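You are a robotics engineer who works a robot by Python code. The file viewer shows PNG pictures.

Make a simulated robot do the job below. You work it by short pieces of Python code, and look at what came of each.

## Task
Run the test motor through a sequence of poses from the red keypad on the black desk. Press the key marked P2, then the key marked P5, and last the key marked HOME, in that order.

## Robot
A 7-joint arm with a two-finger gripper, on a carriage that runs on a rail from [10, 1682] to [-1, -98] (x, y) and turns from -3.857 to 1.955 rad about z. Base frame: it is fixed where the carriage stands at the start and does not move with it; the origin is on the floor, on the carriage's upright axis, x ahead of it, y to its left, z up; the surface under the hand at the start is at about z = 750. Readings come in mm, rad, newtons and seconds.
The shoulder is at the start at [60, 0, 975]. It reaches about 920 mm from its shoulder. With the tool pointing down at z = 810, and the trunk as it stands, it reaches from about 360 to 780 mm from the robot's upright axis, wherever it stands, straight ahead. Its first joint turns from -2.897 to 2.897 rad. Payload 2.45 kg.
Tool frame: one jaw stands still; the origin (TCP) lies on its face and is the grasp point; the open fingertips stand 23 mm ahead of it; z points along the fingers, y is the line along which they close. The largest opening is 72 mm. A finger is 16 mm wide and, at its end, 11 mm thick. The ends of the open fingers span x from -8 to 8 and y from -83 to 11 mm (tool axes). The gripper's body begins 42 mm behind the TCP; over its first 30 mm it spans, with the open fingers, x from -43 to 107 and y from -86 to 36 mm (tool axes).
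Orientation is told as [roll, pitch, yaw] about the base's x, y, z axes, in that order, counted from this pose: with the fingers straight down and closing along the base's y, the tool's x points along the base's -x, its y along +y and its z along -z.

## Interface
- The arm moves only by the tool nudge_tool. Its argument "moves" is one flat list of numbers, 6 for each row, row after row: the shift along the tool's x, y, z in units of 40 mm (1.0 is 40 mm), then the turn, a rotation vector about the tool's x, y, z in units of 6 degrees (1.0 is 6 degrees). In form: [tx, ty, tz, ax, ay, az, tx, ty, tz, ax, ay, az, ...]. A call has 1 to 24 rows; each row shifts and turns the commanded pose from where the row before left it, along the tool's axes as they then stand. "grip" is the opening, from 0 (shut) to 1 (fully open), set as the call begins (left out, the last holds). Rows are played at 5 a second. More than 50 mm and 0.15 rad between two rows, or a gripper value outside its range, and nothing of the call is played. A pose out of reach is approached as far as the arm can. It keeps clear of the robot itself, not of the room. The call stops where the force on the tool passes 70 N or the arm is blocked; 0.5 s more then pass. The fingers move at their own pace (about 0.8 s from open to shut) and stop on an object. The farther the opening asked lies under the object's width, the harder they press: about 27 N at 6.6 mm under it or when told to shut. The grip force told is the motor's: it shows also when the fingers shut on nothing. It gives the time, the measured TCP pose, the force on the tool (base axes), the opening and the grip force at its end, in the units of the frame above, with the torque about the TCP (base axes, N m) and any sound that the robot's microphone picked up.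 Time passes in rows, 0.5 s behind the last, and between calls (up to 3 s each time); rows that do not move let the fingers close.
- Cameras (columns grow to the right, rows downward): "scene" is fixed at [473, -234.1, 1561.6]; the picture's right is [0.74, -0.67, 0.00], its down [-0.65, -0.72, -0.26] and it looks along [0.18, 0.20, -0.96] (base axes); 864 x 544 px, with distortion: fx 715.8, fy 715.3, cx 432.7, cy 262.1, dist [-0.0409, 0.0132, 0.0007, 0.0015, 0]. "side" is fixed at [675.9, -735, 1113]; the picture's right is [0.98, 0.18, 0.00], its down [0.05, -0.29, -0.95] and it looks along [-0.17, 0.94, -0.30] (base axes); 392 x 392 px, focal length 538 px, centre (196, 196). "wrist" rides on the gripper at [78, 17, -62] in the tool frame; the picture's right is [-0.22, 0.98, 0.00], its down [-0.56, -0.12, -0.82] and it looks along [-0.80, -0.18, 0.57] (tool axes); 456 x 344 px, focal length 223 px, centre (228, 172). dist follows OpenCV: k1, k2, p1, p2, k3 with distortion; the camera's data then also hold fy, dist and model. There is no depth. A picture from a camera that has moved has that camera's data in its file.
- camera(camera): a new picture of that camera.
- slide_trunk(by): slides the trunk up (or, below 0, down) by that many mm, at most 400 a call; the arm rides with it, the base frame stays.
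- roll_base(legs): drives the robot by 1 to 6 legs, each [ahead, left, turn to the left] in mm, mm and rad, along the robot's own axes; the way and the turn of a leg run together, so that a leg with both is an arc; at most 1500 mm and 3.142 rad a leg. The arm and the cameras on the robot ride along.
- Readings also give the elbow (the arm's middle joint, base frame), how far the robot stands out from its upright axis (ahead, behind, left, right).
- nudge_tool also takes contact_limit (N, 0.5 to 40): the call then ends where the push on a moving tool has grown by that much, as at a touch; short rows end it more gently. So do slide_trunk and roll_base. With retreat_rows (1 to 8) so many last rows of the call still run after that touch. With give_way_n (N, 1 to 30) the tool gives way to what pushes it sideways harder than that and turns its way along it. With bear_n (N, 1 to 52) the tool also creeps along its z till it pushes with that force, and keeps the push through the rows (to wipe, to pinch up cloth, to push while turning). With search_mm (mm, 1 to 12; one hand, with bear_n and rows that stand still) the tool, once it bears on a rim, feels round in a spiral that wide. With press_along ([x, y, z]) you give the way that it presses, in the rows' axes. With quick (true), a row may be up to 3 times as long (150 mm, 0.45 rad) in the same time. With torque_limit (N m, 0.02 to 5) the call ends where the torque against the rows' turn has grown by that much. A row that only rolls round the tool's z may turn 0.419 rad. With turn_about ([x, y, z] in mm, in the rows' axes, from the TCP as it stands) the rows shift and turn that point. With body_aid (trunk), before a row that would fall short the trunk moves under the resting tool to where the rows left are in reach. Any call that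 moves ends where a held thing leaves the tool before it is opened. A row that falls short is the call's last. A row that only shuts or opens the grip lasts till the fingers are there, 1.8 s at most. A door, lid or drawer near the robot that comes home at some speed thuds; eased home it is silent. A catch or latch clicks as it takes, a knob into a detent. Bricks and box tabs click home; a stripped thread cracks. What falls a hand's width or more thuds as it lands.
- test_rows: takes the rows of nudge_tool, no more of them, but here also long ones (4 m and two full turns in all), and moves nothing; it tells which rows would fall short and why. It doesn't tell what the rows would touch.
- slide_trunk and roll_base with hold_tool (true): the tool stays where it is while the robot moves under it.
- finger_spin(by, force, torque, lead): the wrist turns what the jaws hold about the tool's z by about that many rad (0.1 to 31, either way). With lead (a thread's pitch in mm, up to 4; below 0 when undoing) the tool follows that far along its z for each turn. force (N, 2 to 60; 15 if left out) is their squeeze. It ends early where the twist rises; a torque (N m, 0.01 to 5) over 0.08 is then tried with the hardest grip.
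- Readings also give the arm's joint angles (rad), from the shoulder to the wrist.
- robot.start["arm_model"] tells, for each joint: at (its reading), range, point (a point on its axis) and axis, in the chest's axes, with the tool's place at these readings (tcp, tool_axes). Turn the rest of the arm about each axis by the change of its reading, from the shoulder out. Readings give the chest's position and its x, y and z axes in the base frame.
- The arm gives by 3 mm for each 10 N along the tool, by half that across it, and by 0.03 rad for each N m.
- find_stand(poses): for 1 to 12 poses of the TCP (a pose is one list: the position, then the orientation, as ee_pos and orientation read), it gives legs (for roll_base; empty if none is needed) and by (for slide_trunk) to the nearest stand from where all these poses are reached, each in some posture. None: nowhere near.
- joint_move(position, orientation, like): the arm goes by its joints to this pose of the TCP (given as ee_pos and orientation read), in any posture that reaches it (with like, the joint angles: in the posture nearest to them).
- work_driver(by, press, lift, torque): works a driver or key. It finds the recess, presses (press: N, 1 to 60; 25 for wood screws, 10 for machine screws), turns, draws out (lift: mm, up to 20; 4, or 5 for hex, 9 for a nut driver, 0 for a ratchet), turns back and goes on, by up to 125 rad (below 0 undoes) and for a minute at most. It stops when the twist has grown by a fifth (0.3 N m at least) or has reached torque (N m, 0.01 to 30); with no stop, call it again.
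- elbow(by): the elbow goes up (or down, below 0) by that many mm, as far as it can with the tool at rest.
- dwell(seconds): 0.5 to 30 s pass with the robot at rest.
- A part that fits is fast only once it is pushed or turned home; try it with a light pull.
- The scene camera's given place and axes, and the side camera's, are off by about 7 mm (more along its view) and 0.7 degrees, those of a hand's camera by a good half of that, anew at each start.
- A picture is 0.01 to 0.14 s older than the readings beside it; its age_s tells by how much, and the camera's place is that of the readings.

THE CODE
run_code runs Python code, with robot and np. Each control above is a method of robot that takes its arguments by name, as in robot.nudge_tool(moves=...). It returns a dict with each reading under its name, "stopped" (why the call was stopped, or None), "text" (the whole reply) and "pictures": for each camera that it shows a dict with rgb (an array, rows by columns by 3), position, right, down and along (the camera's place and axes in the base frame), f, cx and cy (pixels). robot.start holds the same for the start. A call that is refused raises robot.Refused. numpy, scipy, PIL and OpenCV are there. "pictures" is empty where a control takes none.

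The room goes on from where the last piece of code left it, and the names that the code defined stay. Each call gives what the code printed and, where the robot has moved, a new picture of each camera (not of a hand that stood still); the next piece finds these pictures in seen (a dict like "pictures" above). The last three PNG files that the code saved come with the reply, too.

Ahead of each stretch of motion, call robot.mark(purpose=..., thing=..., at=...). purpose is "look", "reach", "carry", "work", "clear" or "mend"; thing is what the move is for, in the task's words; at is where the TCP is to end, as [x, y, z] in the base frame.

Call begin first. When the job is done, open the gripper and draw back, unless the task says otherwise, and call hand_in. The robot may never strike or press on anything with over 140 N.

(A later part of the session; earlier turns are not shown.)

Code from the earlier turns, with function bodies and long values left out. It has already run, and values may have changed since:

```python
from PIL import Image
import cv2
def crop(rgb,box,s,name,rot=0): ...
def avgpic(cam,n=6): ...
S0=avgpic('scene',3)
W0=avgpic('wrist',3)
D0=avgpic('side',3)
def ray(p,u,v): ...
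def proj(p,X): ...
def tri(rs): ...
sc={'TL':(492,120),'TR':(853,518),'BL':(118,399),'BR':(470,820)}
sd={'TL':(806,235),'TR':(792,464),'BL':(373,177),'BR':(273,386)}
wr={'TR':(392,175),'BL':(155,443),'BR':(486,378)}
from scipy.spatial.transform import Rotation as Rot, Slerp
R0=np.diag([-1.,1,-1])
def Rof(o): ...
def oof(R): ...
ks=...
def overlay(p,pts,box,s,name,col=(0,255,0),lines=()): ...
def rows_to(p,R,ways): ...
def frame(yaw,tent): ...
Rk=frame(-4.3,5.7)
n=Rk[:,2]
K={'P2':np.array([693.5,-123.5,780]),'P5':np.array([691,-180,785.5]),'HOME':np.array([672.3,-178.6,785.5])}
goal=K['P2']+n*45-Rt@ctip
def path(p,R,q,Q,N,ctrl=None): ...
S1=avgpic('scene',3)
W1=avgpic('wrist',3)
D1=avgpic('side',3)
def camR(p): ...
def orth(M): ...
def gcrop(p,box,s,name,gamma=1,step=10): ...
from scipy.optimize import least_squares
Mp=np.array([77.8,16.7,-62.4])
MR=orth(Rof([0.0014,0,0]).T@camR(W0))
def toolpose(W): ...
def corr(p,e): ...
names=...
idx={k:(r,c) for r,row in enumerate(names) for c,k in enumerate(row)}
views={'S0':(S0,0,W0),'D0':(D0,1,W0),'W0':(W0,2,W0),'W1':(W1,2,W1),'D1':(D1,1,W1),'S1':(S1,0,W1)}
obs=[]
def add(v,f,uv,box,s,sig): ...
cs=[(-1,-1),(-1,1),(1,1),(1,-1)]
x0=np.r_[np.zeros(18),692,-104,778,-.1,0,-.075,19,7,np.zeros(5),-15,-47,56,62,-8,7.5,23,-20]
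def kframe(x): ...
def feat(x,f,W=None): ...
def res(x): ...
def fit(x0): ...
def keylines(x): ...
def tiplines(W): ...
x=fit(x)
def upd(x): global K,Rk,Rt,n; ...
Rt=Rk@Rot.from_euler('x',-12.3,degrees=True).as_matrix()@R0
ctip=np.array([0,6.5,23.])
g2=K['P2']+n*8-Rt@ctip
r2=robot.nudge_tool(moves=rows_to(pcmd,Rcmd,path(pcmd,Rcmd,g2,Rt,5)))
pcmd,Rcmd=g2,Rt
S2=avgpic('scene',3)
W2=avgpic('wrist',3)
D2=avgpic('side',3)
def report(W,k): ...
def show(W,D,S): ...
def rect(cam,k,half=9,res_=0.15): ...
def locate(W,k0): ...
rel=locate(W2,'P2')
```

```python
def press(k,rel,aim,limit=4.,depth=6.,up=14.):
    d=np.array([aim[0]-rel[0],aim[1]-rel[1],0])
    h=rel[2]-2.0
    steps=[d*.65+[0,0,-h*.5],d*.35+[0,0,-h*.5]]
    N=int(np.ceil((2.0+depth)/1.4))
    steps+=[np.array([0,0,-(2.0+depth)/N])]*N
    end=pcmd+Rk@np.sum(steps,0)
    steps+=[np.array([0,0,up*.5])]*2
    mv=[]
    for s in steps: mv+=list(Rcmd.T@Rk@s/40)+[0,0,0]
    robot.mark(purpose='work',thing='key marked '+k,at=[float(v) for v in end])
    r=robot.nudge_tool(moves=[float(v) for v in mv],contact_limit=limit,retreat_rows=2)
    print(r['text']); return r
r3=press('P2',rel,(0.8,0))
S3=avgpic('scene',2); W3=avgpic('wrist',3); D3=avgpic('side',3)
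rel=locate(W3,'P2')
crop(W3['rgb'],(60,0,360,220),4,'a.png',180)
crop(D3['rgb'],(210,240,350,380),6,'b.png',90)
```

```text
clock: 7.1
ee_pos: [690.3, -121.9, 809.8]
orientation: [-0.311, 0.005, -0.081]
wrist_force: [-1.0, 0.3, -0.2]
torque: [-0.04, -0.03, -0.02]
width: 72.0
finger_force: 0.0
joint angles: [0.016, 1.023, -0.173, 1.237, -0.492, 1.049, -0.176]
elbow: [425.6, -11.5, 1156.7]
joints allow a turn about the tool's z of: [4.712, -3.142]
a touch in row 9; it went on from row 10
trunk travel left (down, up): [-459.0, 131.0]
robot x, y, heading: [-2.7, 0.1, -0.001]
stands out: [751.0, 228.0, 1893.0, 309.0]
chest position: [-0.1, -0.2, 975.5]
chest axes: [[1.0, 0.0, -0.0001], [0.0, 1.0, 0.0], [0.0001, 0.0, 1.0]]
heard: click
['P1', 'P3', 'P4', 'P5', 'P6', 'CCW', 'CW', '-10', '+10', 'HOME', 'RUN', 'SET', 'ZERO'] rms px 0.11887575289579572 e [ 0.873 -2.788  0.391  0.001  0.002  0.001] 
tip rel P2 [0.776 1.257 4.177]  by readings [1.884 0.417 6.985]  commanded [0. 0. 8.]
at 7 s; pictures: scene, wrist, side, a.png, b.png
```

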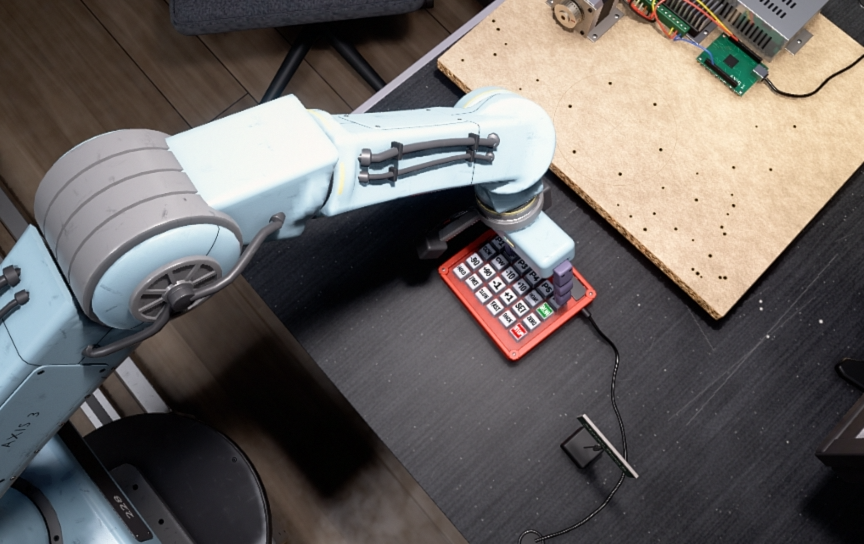

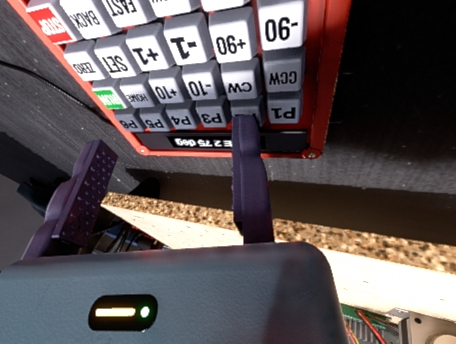

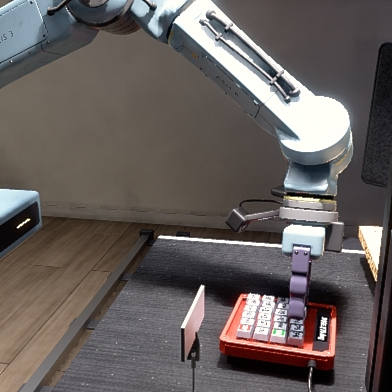

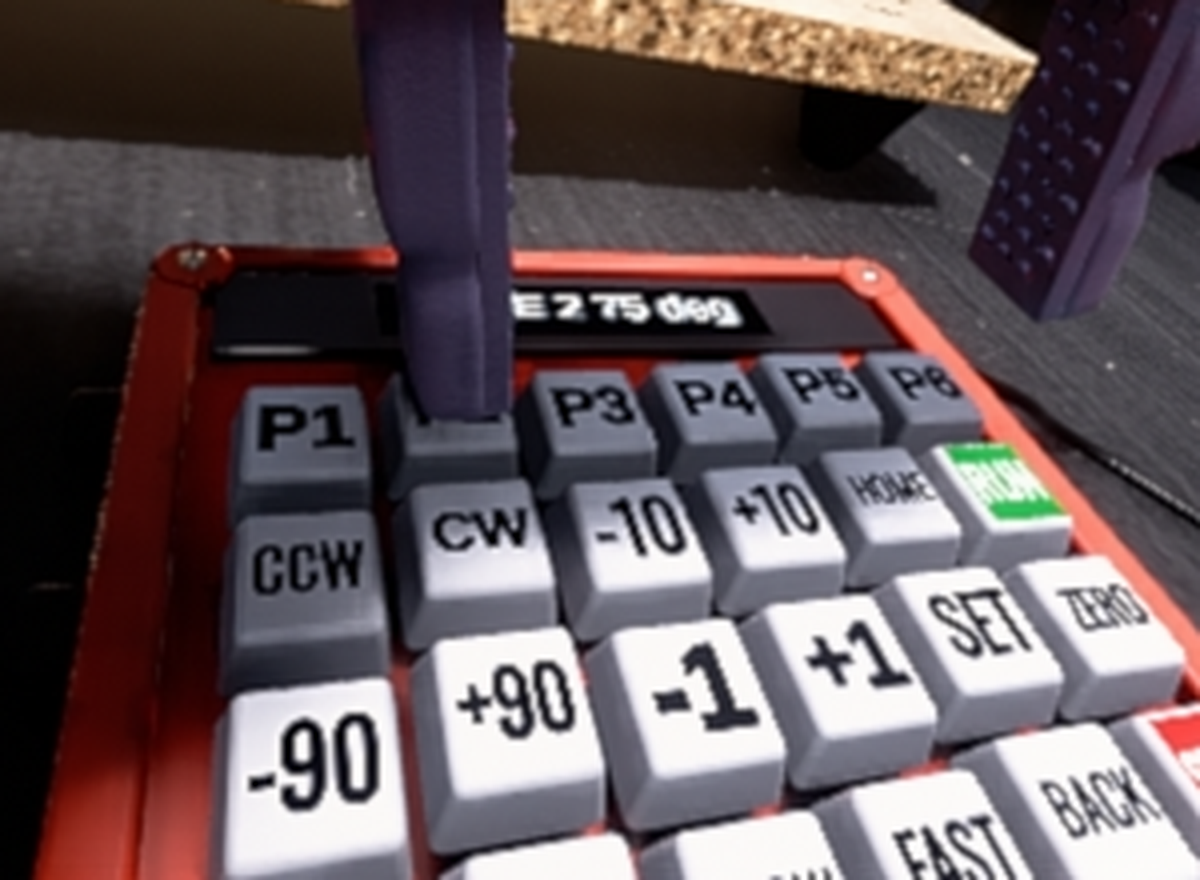

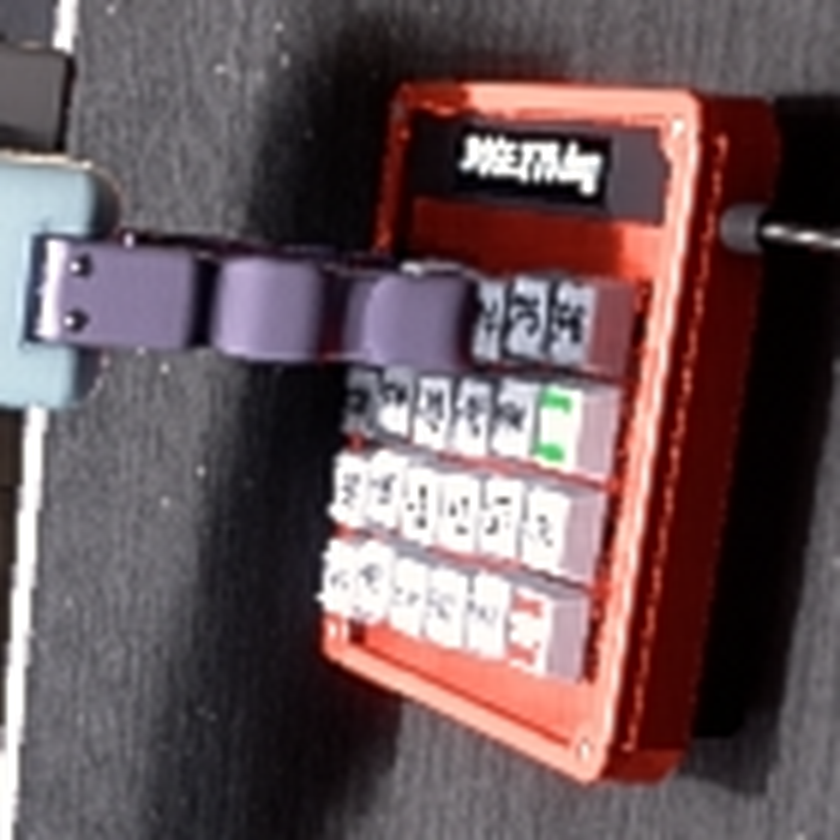

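```python
W3=avgpic('wrist',3)
rel=locate(W3,'P2'); report(W3,'P2')
rel_=locate(seen['wrist'],'P2')
crop(W3['rgb'],(60,0,360,220),4,'a.png',180)
```

```text
['P1', 'P3', 'P4', 'P5', 'P6', 'CCW', 'CW', '-10', '+10', 'HOME', 'RUN', 'SET', 'ZERO'] rms px 0.11887575289579572 e [ 0.873 -2.788  0.391  0.001  0.002  0.001] 
tip rel P2 [0.776 1.257 4.177]  by readings [1.884 0.417 6.985]  commanded [0. 0. 8.]
tcp [ 691.906 -122.141  809.709] [-0.312  0.004 -0.083] tip rel key [1.884 0.417 6.985]
['P1', 'P3', 'P4', 'P5', 'P6', 'CCW', 'CW', '-10', '+10', 'HOME', 'RUN', 'SET', 'ZERO'] rms px 0.11887575289579572 e [ 0.873 -2.788  0.391  0.001  0.002  0.001] 
tip rel P2 [0.776 1.257 4.177]  by readings [1.884 0.417 6.985]  commanded [0. 0. 8.]
at 7 s; pictures: a.png
```

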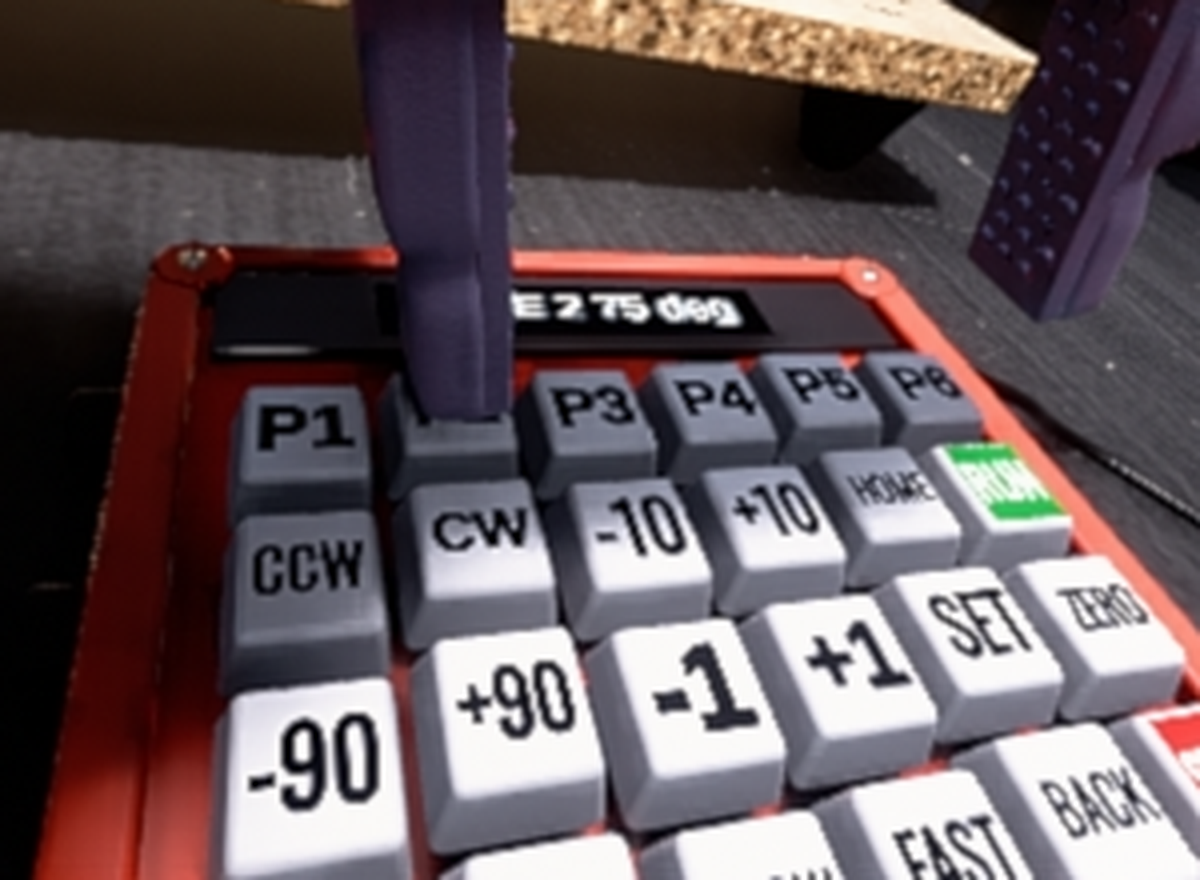

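```python
def hop(k0,rel,k1,aim,N,arc,W):
    global pcmd
    d=Rk.T@(K[k1]-K[k0])+np.array(aim)-np.array(rel)
    pts=[np.zeros(3)]
    for i in range(1,N+1):
        t=i/N; s=t*t*(3-2*t)
        pts.append(d*s+[0,0,arc*np.sin(np.pi*t)])
    mv=[]
    for s in np.diff(pts,axis=0): mv+=list(Rcmd.T@Rk@s/40)+[0,0,0]
    mv+=[0]*6
    pcmd=K[k1]+Rk@np.array(aim)-Rcmd@ctip
    robot.mark(purpose='reach',thing='key marked '+k1,at=[float(v) for v in pcmd])
    r=robot.nudge_tool(moves=[float(v) for v in mv]); print(r['text']); return r
r4=hop('P2',(1.2,1.2,5.3),'P5',(0.8,0.2,7.),7,8,W3)
S4=avgpic('scene',1); W4=avgpic('wrist',1); D4=avgpic('side',1)
rel=locate(W4,'P5'); show(W4,D4,S4)
```

```text
clock: 8.8
ee_pos: [689.1, -181.2, 814.1]
orientation: [-0.31, 0.007, -0.08]
wrist_force: [0.5, 0.1, -0.7]
torque: [-0.01, -0.01, 0.03]
width: 72.0
finger_force: 0.0
joint angles: [0.112, 1.028, -0.169, 1.203, -0.494, 1.051, -0.269]
elbow: [422.1, -46.6, 1151.3]
joints allow a turn about the tool's z of: [4.712, -2.967]
trunk travel left (down, up): [-459.0, 131.0]
robot x, y, heading: [-2.7, 0.1, -0.001]
stands out: [752.0, 228.0, 1893.0, 309.0]
chest position: [-0.1, -0.3, 975.5]
chest axes: [[1.0, 0.0, -0.0001], [0.0, 1.0, 0.0001], [0.0001, -0.0001, 1.0]]
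['P2', 'P3', 'P4', 'P6', 'CW', '-10', '+10', 'HOME', 'RUN', 'SET', 'ZERO'] rms px 0.06533676620366372 e [ 1.443 -1.053 -0.246  0.001  0.002 -0.   ] 
tip rel P5 [ 0.233 -0.51   5.101]  by readings [ 0.784 -2.087  6.269]  commanded [0.8 0.2 7. ]
at 9 s; pictures: scene, wrist, side, a.png, b.png, c.png
```

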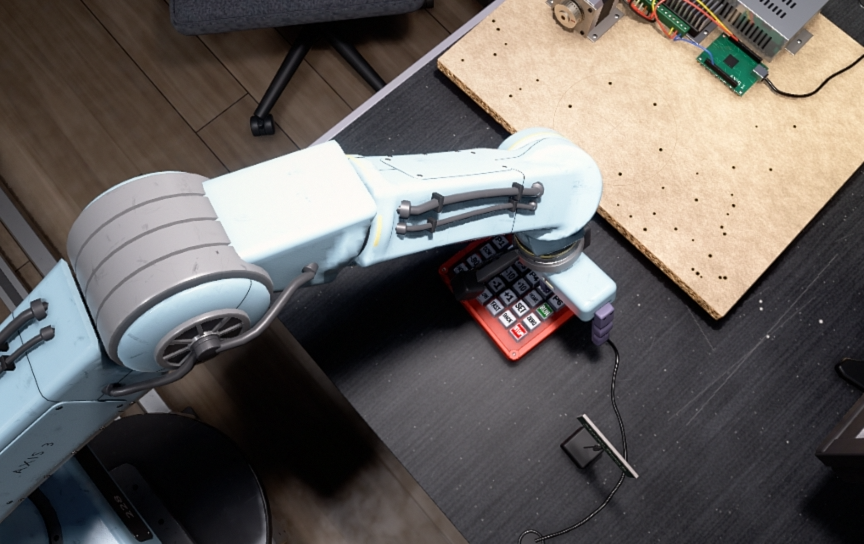

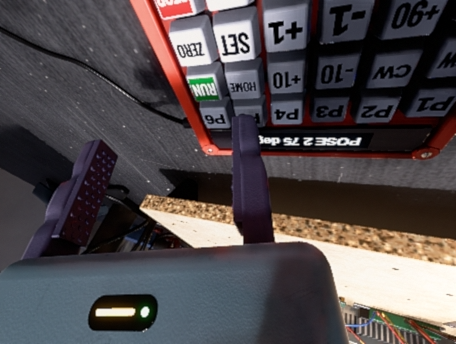

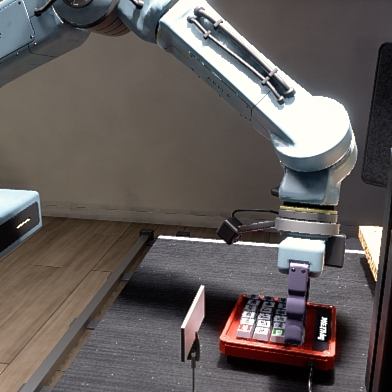

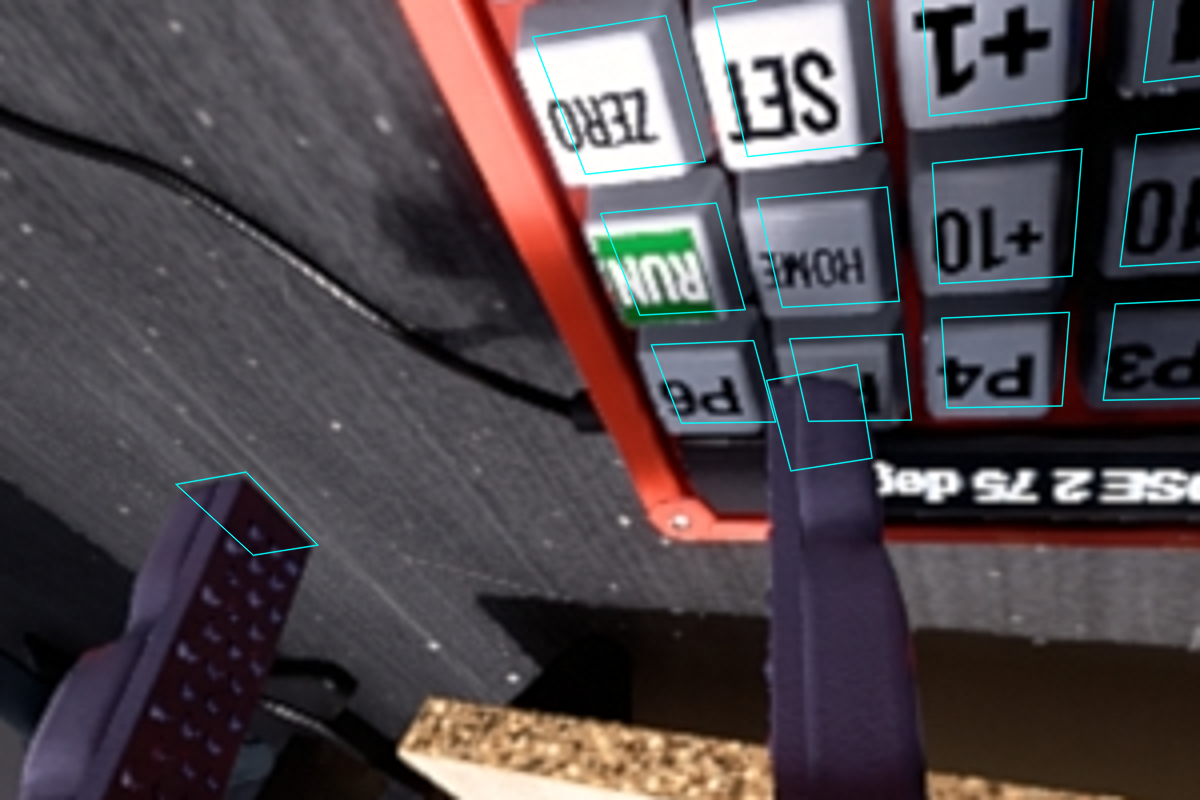

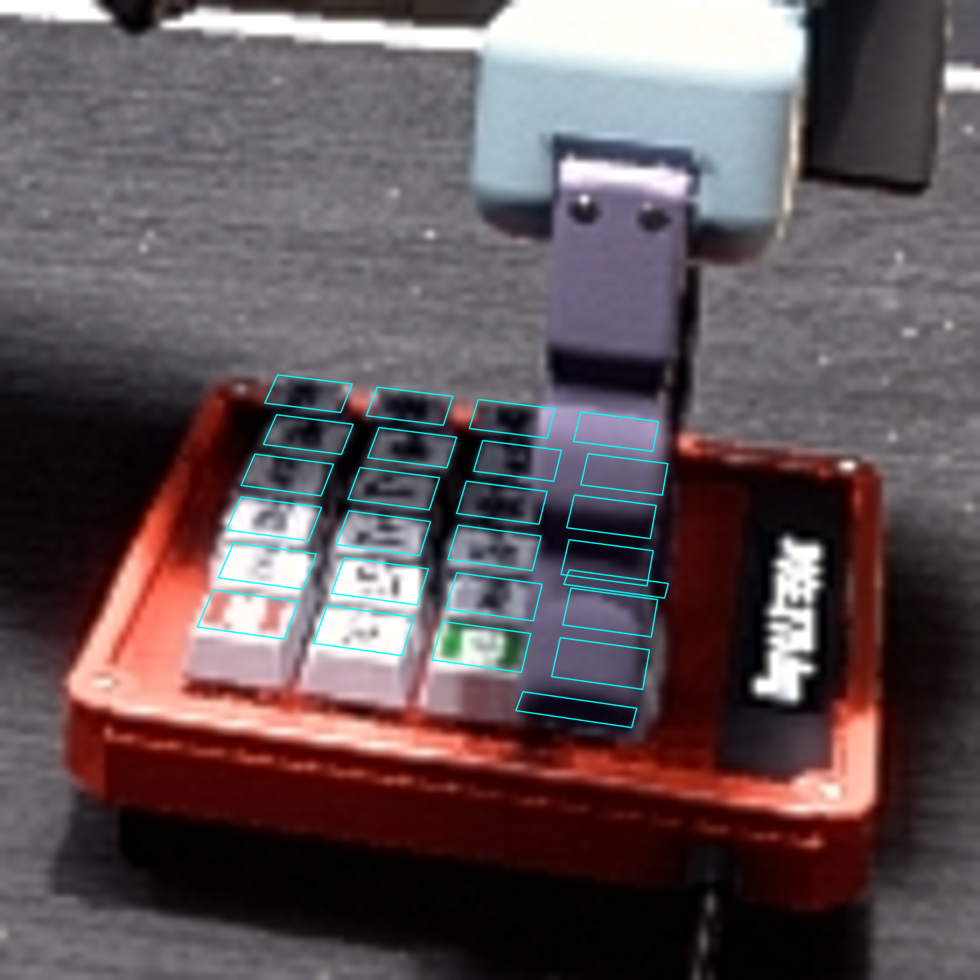

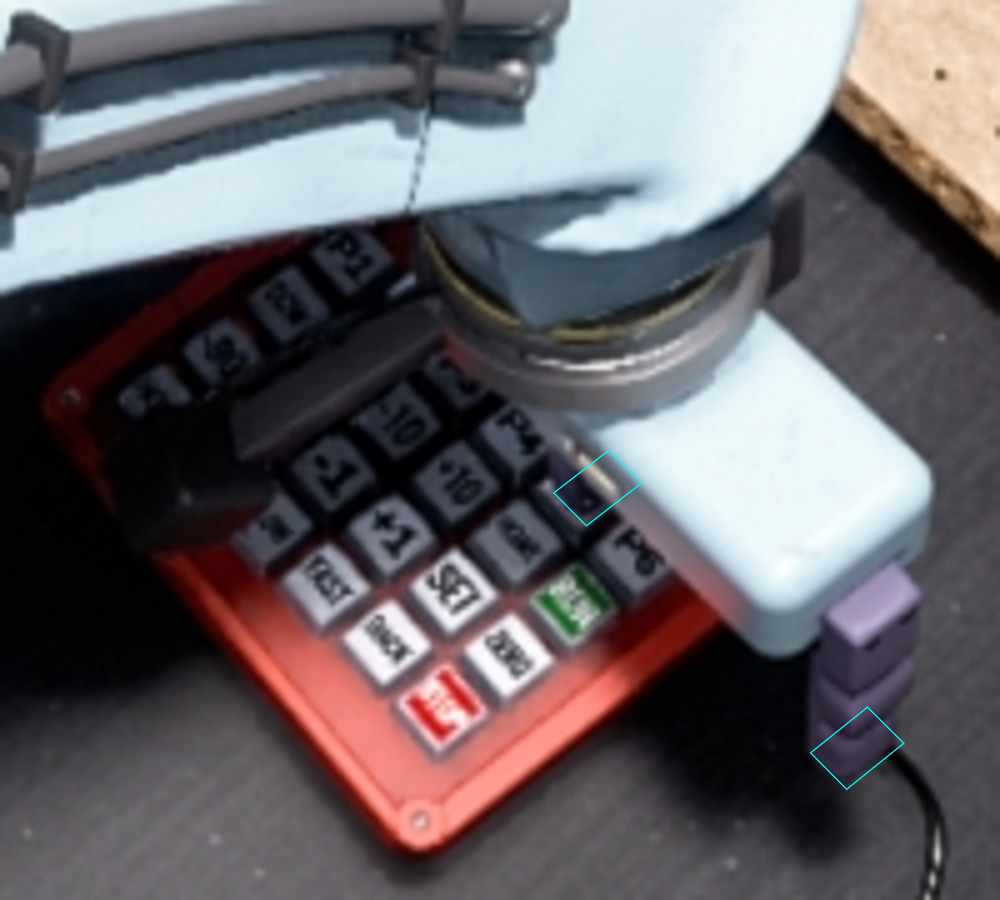

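```python
r5=press('P5',rel,(0.8,0.3),up=15.)
S5=avgpic('scene',1); W5=avgpic('wrist',1); D5=avgpic('side',1)
rel=locate(W5,'P5')
crop(W5['rgb'],(156,0,456,220),4,'a.png',180)
crop(D5['rgb'],(210,240,350,380),6,'b.png',90)
```

```text
clock: 11.9
ee_pos: [689.7, -179.2, 822.1]
orientation: [-0.312, 0.006, -0.082]
wrist_force: [-0.2, 0.1, -0.2]
torque: [-0.02, -0.02, -0.01]
width: 72.0
finger_force: 0.1
joint angles: [0.106, 1.019, -0.171, 1.199, -0.496, 1.066, -0.274]
elbow: [423.9, -43.9, 1152.5]
joints allow a turn about the tool's z of: [4.712, -2.967]
a touch in row 8; it went on from row 9
trunk travel left (down, up): [-459.0, 131.0]
robot x, y, heading: [-2.7, 0.1, -0.001]
stands out: [753.0, 228.0, 1893.0, 309.0]
chest position: [-0.1, -0.2, 975.5]
chest axes: [[1.0, 0.0, -0.0001], [0.0, 1.0, 0.0], [0.0001, 0.0, 1.0]]
heard: click, click
['P2', 'P3', 'P4', 'P5', 'P6', 'CW', '-10', '+10', 'HOME', 'RUN', 'SET', 'ZERO'] rms px 0.0666981960190387 e [ 1.433 -1.159 -0.122  0.001  0.003 -0.   ] 
tip rel P5 [ 1.299  0.401 11.541]  by readings [ 1.799 -1.243 12.885]  commanded [0.8 0.2 7. ]
at 12 s; pictures: scene, wrist, side, a.png, b.png
```

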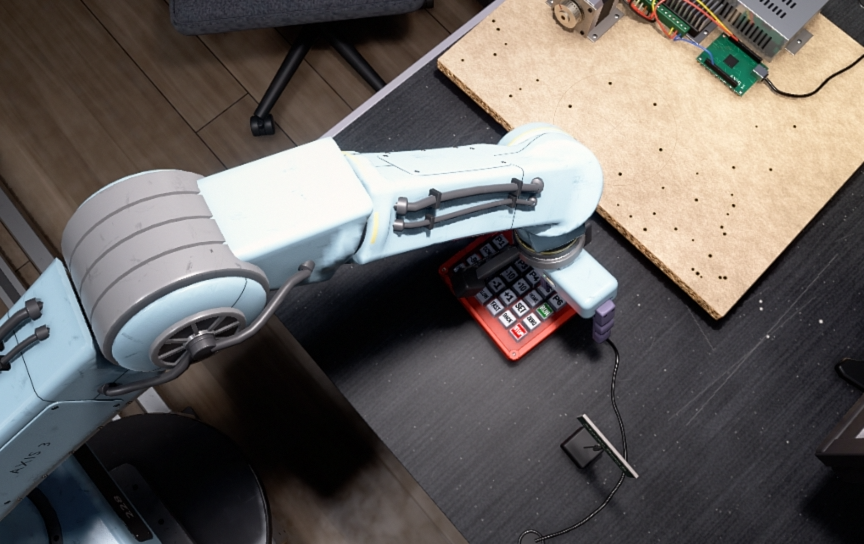

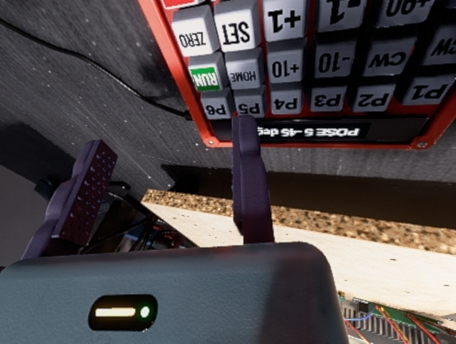

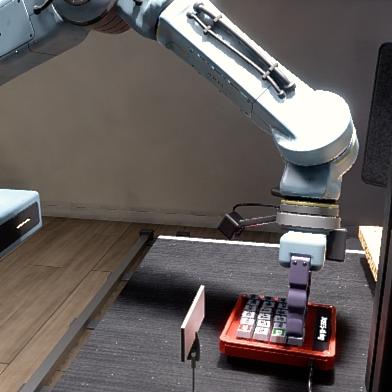

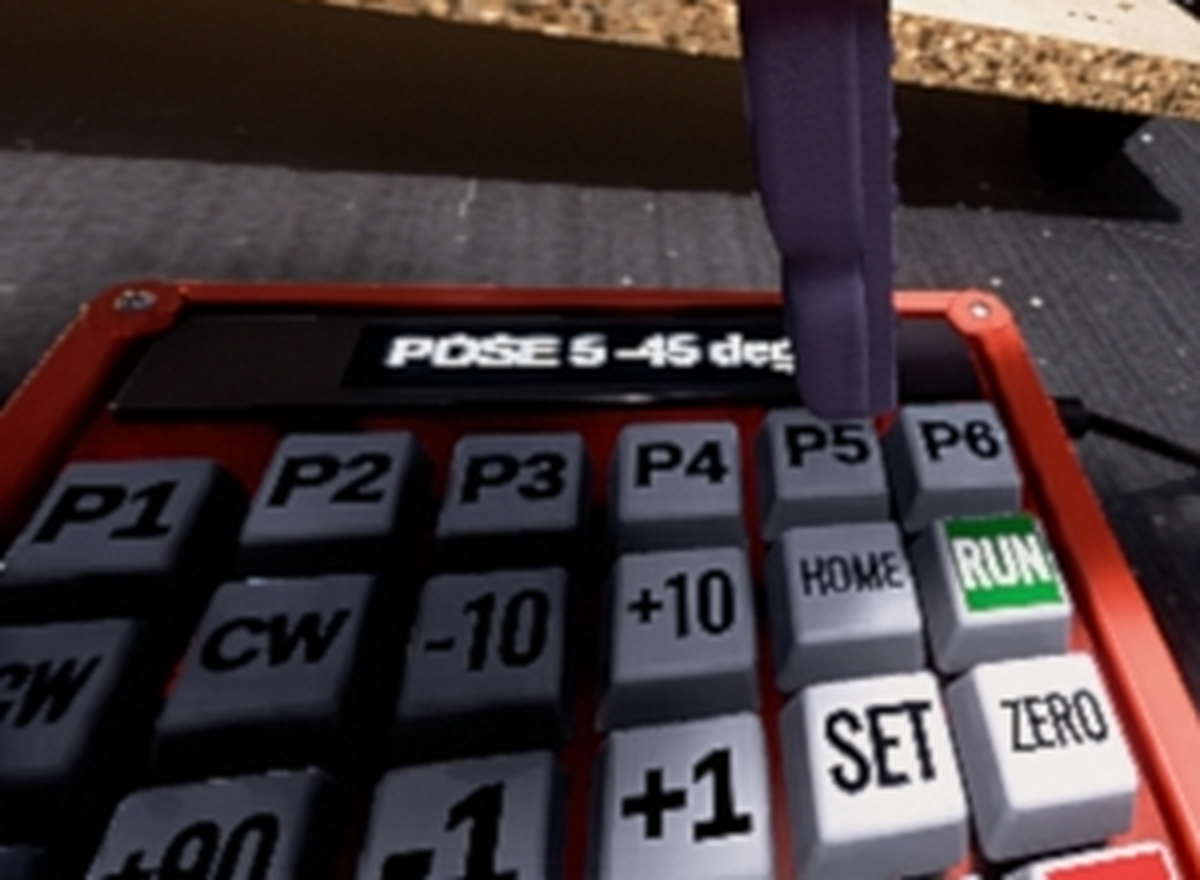

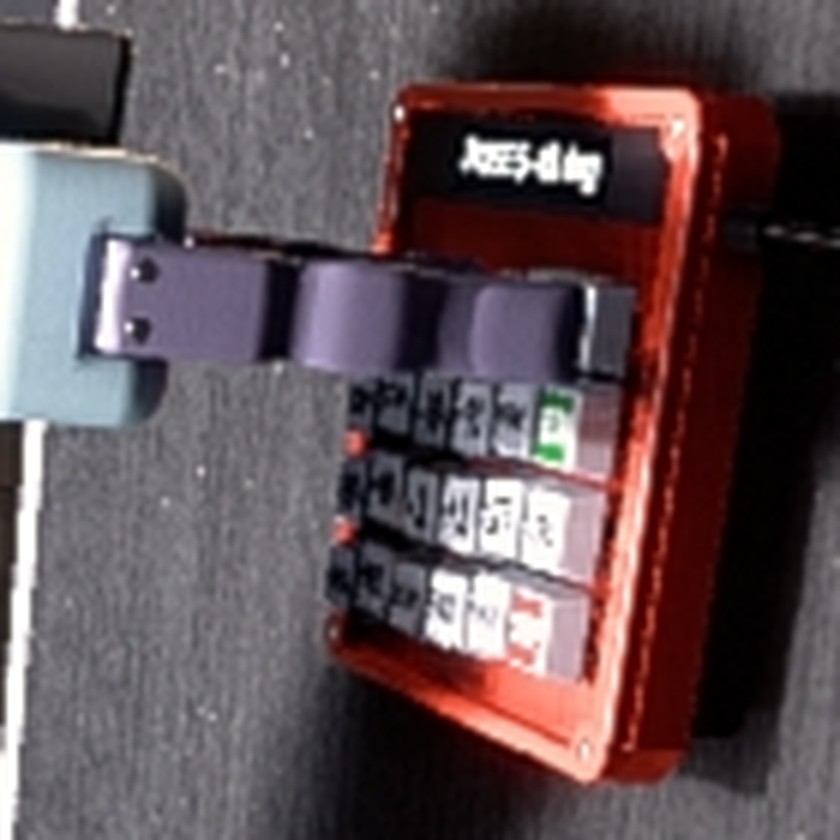

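```python
r6=hop('P5',rel,'HOME',(0.2,0.3,7.),4,2,W5)
S6=avgpic('scene',1); W6=avgpic('wrist',1); D6=avgpic('side',1)
rel=locate(W6,'HOME'); show(W6,D6,S6)
crop(W6['rgb'],(156,20,356,200),5,'a.png',180)
```

```text
clock: 13.0
ee_pos: [670.6, -178.4, 817.7]
orientation: [-0.31, 0.006, -0.081]
wrist_force: [-0.1, 0.3, -0.3]
torque: [0.0, -0.03, 0.01]
width: 72.0
finger_force: 0.1
joint angles: [0.103, 0.977, -0.175, 1.309, -0.483, 0.984, -0.236]
elbow: [416.2, -47.0, 1171.5]
joints allow a turn about the tool's z of: [4.887, -2.967]
trunk travel left (down, up): [-459.0, 131.0]
robot x, y, heading: [-2.7, 0.1, -0.001]
stands out: [731.0, 228.0, 1893.0, 309.0]
chest position: [-0.1, -0.2, 975.5]
chest axes: [[1.0, 0.0, -0.0001], [0.0, 1.0, 0.0], [0.0001, 0.0, 1.0]]
['P1', 'P2', 'P3', 'P4', 'P6', 'CW', '-10', '+10', 'HOME', 'RUN', 'SET', 'ZERO'] rms px 0.0885136324742757 e [ 0.525 -0.87  -0.578  0.001  0.001  0.001] 
tip rel HOME [ 0.019 -0.028  8.047]  by readings [ 0.907 -0.814  8.666]  commanded [0.2 0.3 7. ]
at 13 s; pictures: scene, wrist, side, b.png, c.png, a.png
```

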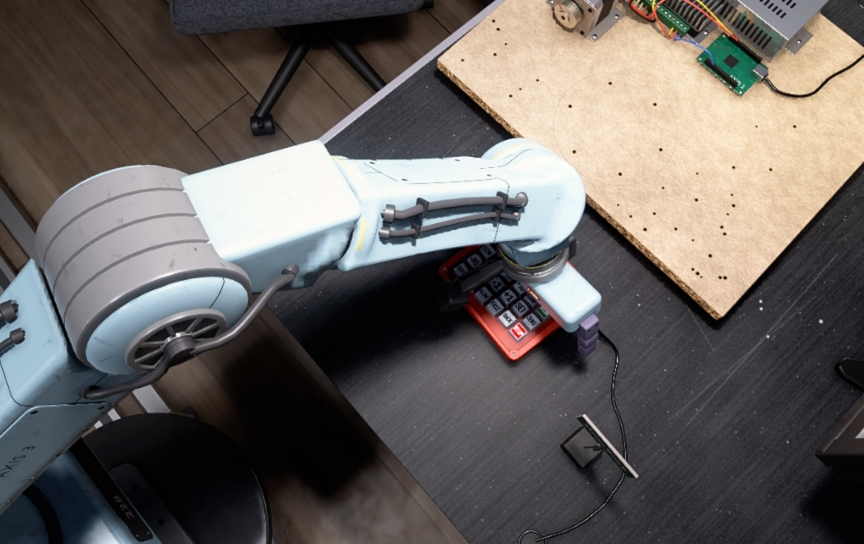

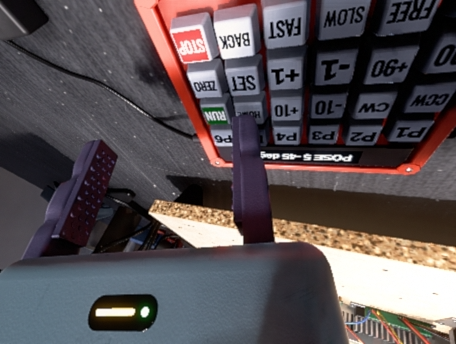

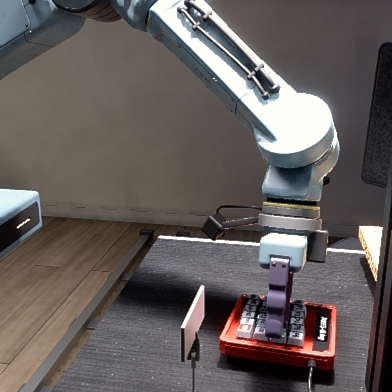

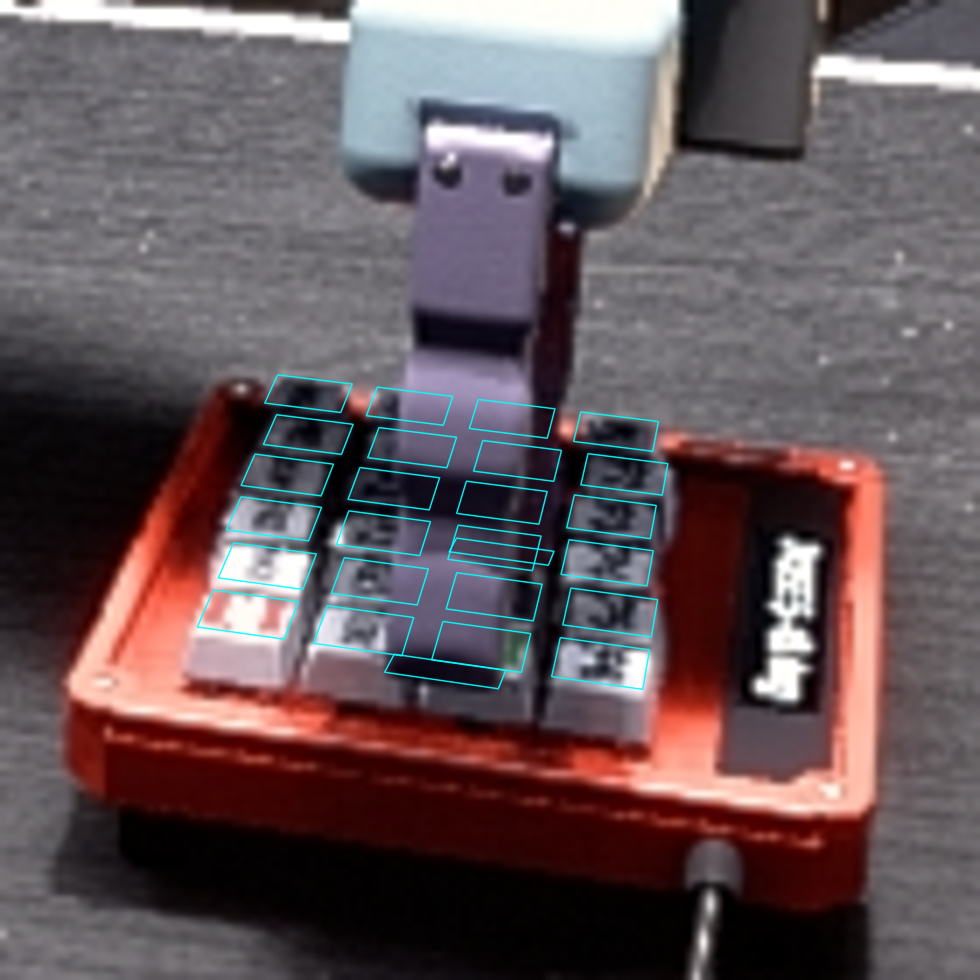

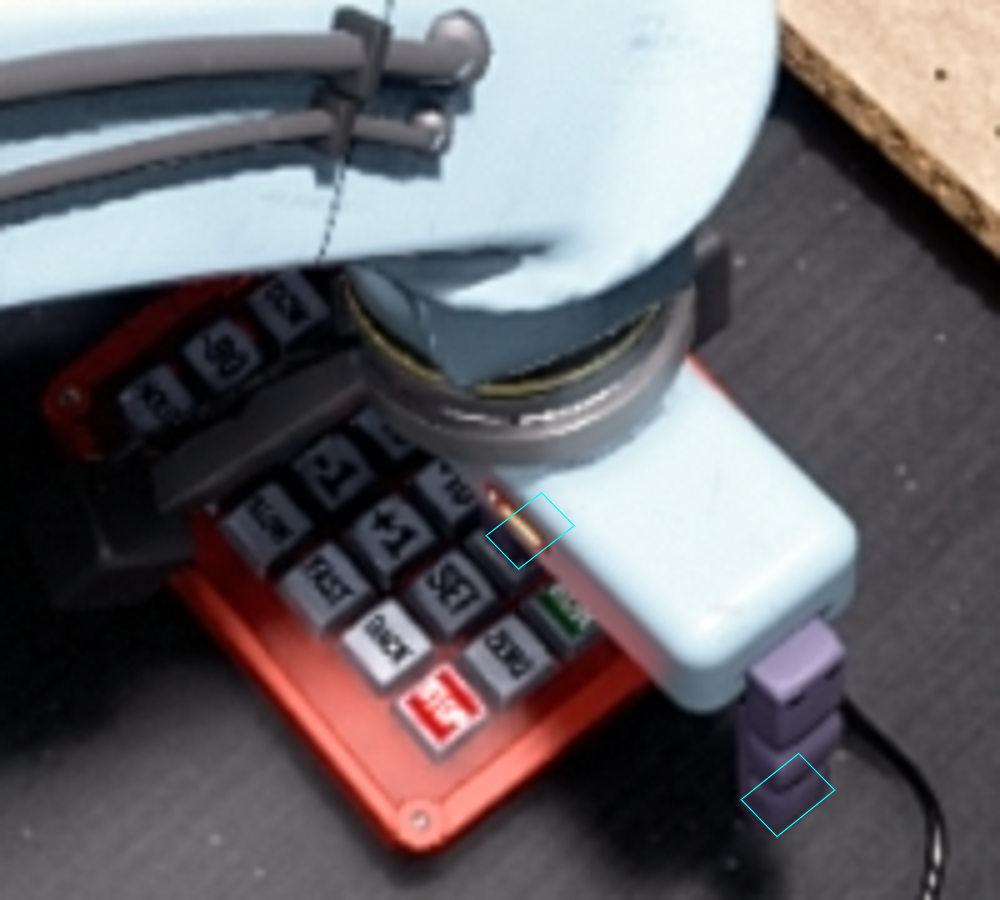

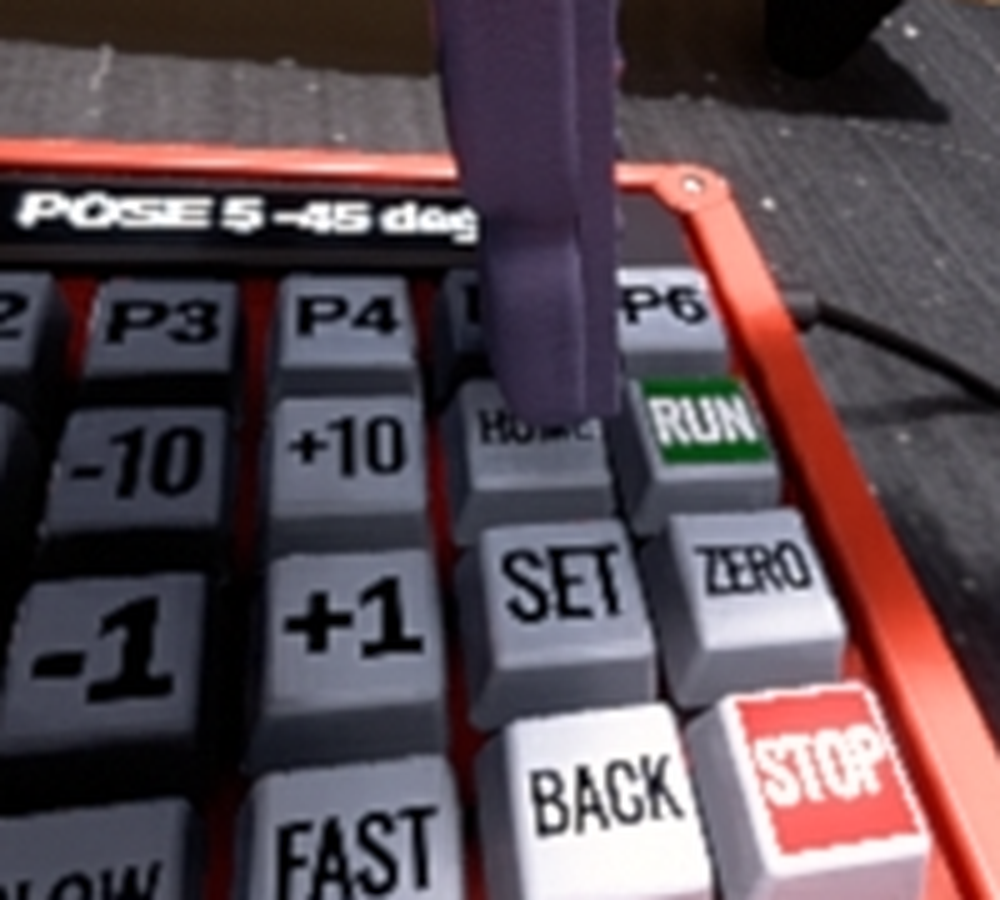

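```python
r7=press('HOME',rel,(0.,0.1),depth=5.5,up=15.)
S7=avgpic('scene',1); W7=avgpic('wrist',1); D7=avgpic('side',1)
rel=locate(W7,'HOME')
crop(W7['rgb'],(156,0,456,220),4,'a.png',180)
```

```text
clock: 16.0
ee_pos: [669.2, -178.6, 822.8]
orientation: [-0.309, 0.003, -0.082]
wrist_force: [0.8, 0.2, -0.3]
torque: [0.02, -0.02, 0.02]
width: 72.0
finger_force: 0.1
joint angles: [0.103, 0.972, -0.175, 1.307, -0.485, 0.993, -0.239]
elbow: [414.8, -41.9, 1172.1]
joints allow a turn about the tool's z of: [4.887, -2.967]
a touch in row 8; it went on from row 9
trunk travel left (down, up): [-459.0, 131.0]
robot x, y, heading: [-2.7, 0.1, -0.001]
stands out: [732.0, 228.0, 1893.0, 309.0]
chest position: [-0.1, -0.2, 975.5]
chest axes: [[1.0, 0.0, -0.0001], [0.0, 1.0, 0.0], [0.0001, 0.0, 1.0]]
heard: click
['P1', 'P2', 'P3', 'P4', 'CW', '-10', '+10', 'HOME', 'RUN', 'SET', 'ZERO'] rms px 0.1010325853038814 e [ 1.491 -2.17   0.113  0.002  0.002  0.   ] 
tip rel HOME [-0.141 -0.127 12.08 ]  by readings [ 0.786 -1.629 14.424]  commanded [0.2 0.3 7. ]
at 16 s; pictures: scene, wrist, side, a.png
```

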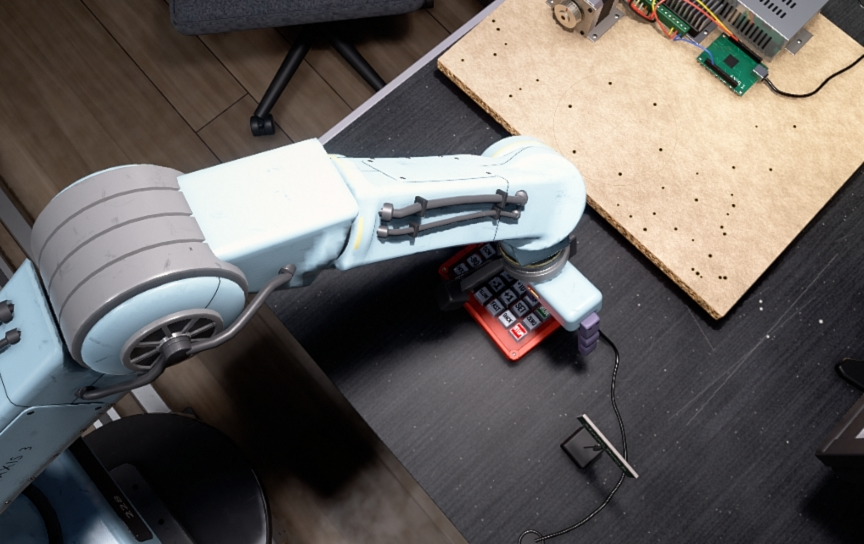

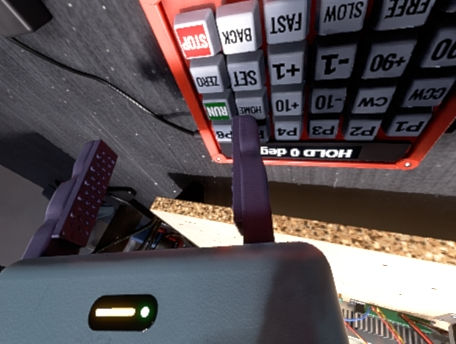

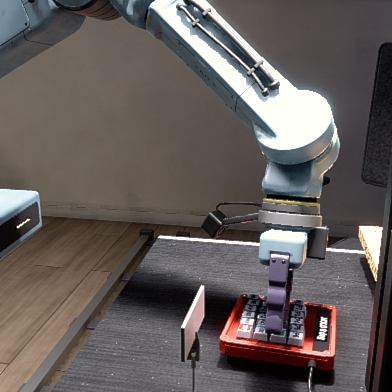

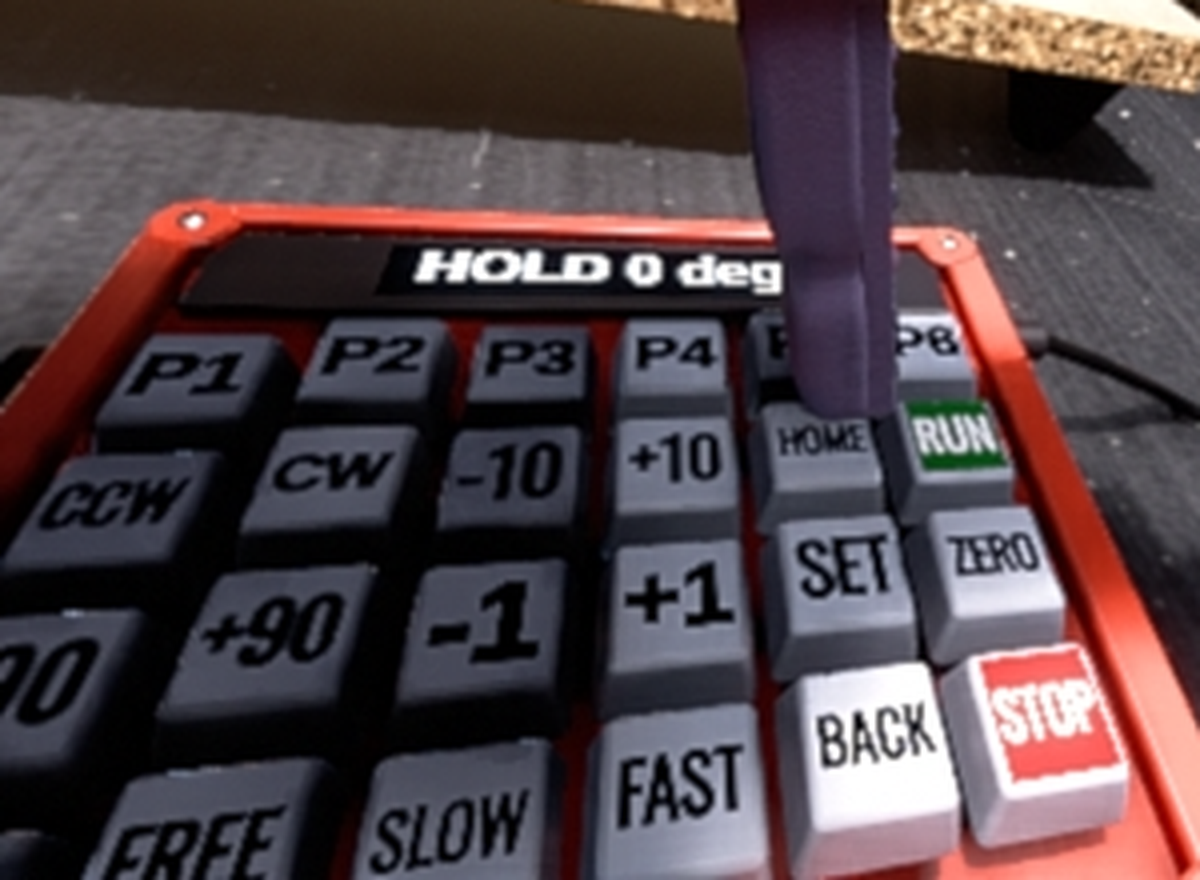

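```python
p,R=toolpose(W7)
g=np.array([590.,-120.,960.])
robot.mark(purpose='clear',thing='red keypad',at=[float(v) for v in g])
r8=robot.nudge_tool(moves=rows_to(p,R,path(p,R,g,R,9,p+n*90)),grip=1.0)
print(r8['text'])
S8=avgpic('scene',1)
a=Image.fromarray(np.hstack([S0['rgb'][190:390,420:620],S8['rgb'][190:390,420:620]])).resize((1400,700),Image.BICUBIC);a.save('a.png')
```

```text
clock: 18.3
ee_pos: [589.8, -120.7, 957.8]
orientation: [-0.309, 0.001, -0.079]
wrist_force: [-0.3, 0.1, -0.3]
torque: [-0.02, 0.04, 0.0]
width: 72.0
finger_force: 0.1
joint angles: [-0.019, 0.59, -0.209, 1.625, -0.538, 1.087, -0.222]
elbow: [316.5, -2.5, 1290.3]
joints allow a turn about the tool's z of: [5.236, -3.142]
trunk travel left (down, up): [-459.0, 131.0]
robot x, y, heading: [-2.7, 0.1, -0.001]
stands out: [650.0, 228.0, 1893.0, 309.0]
chest position: [-0.1, -0.2, 975.5]
chest axes: [[1.0, 0.0, -0.0002], [0.0, 1.0, 0.0], [0.0002, 0.0, 1.0]]
at 18 s; pictures: scene, wrist, side, a.png
```

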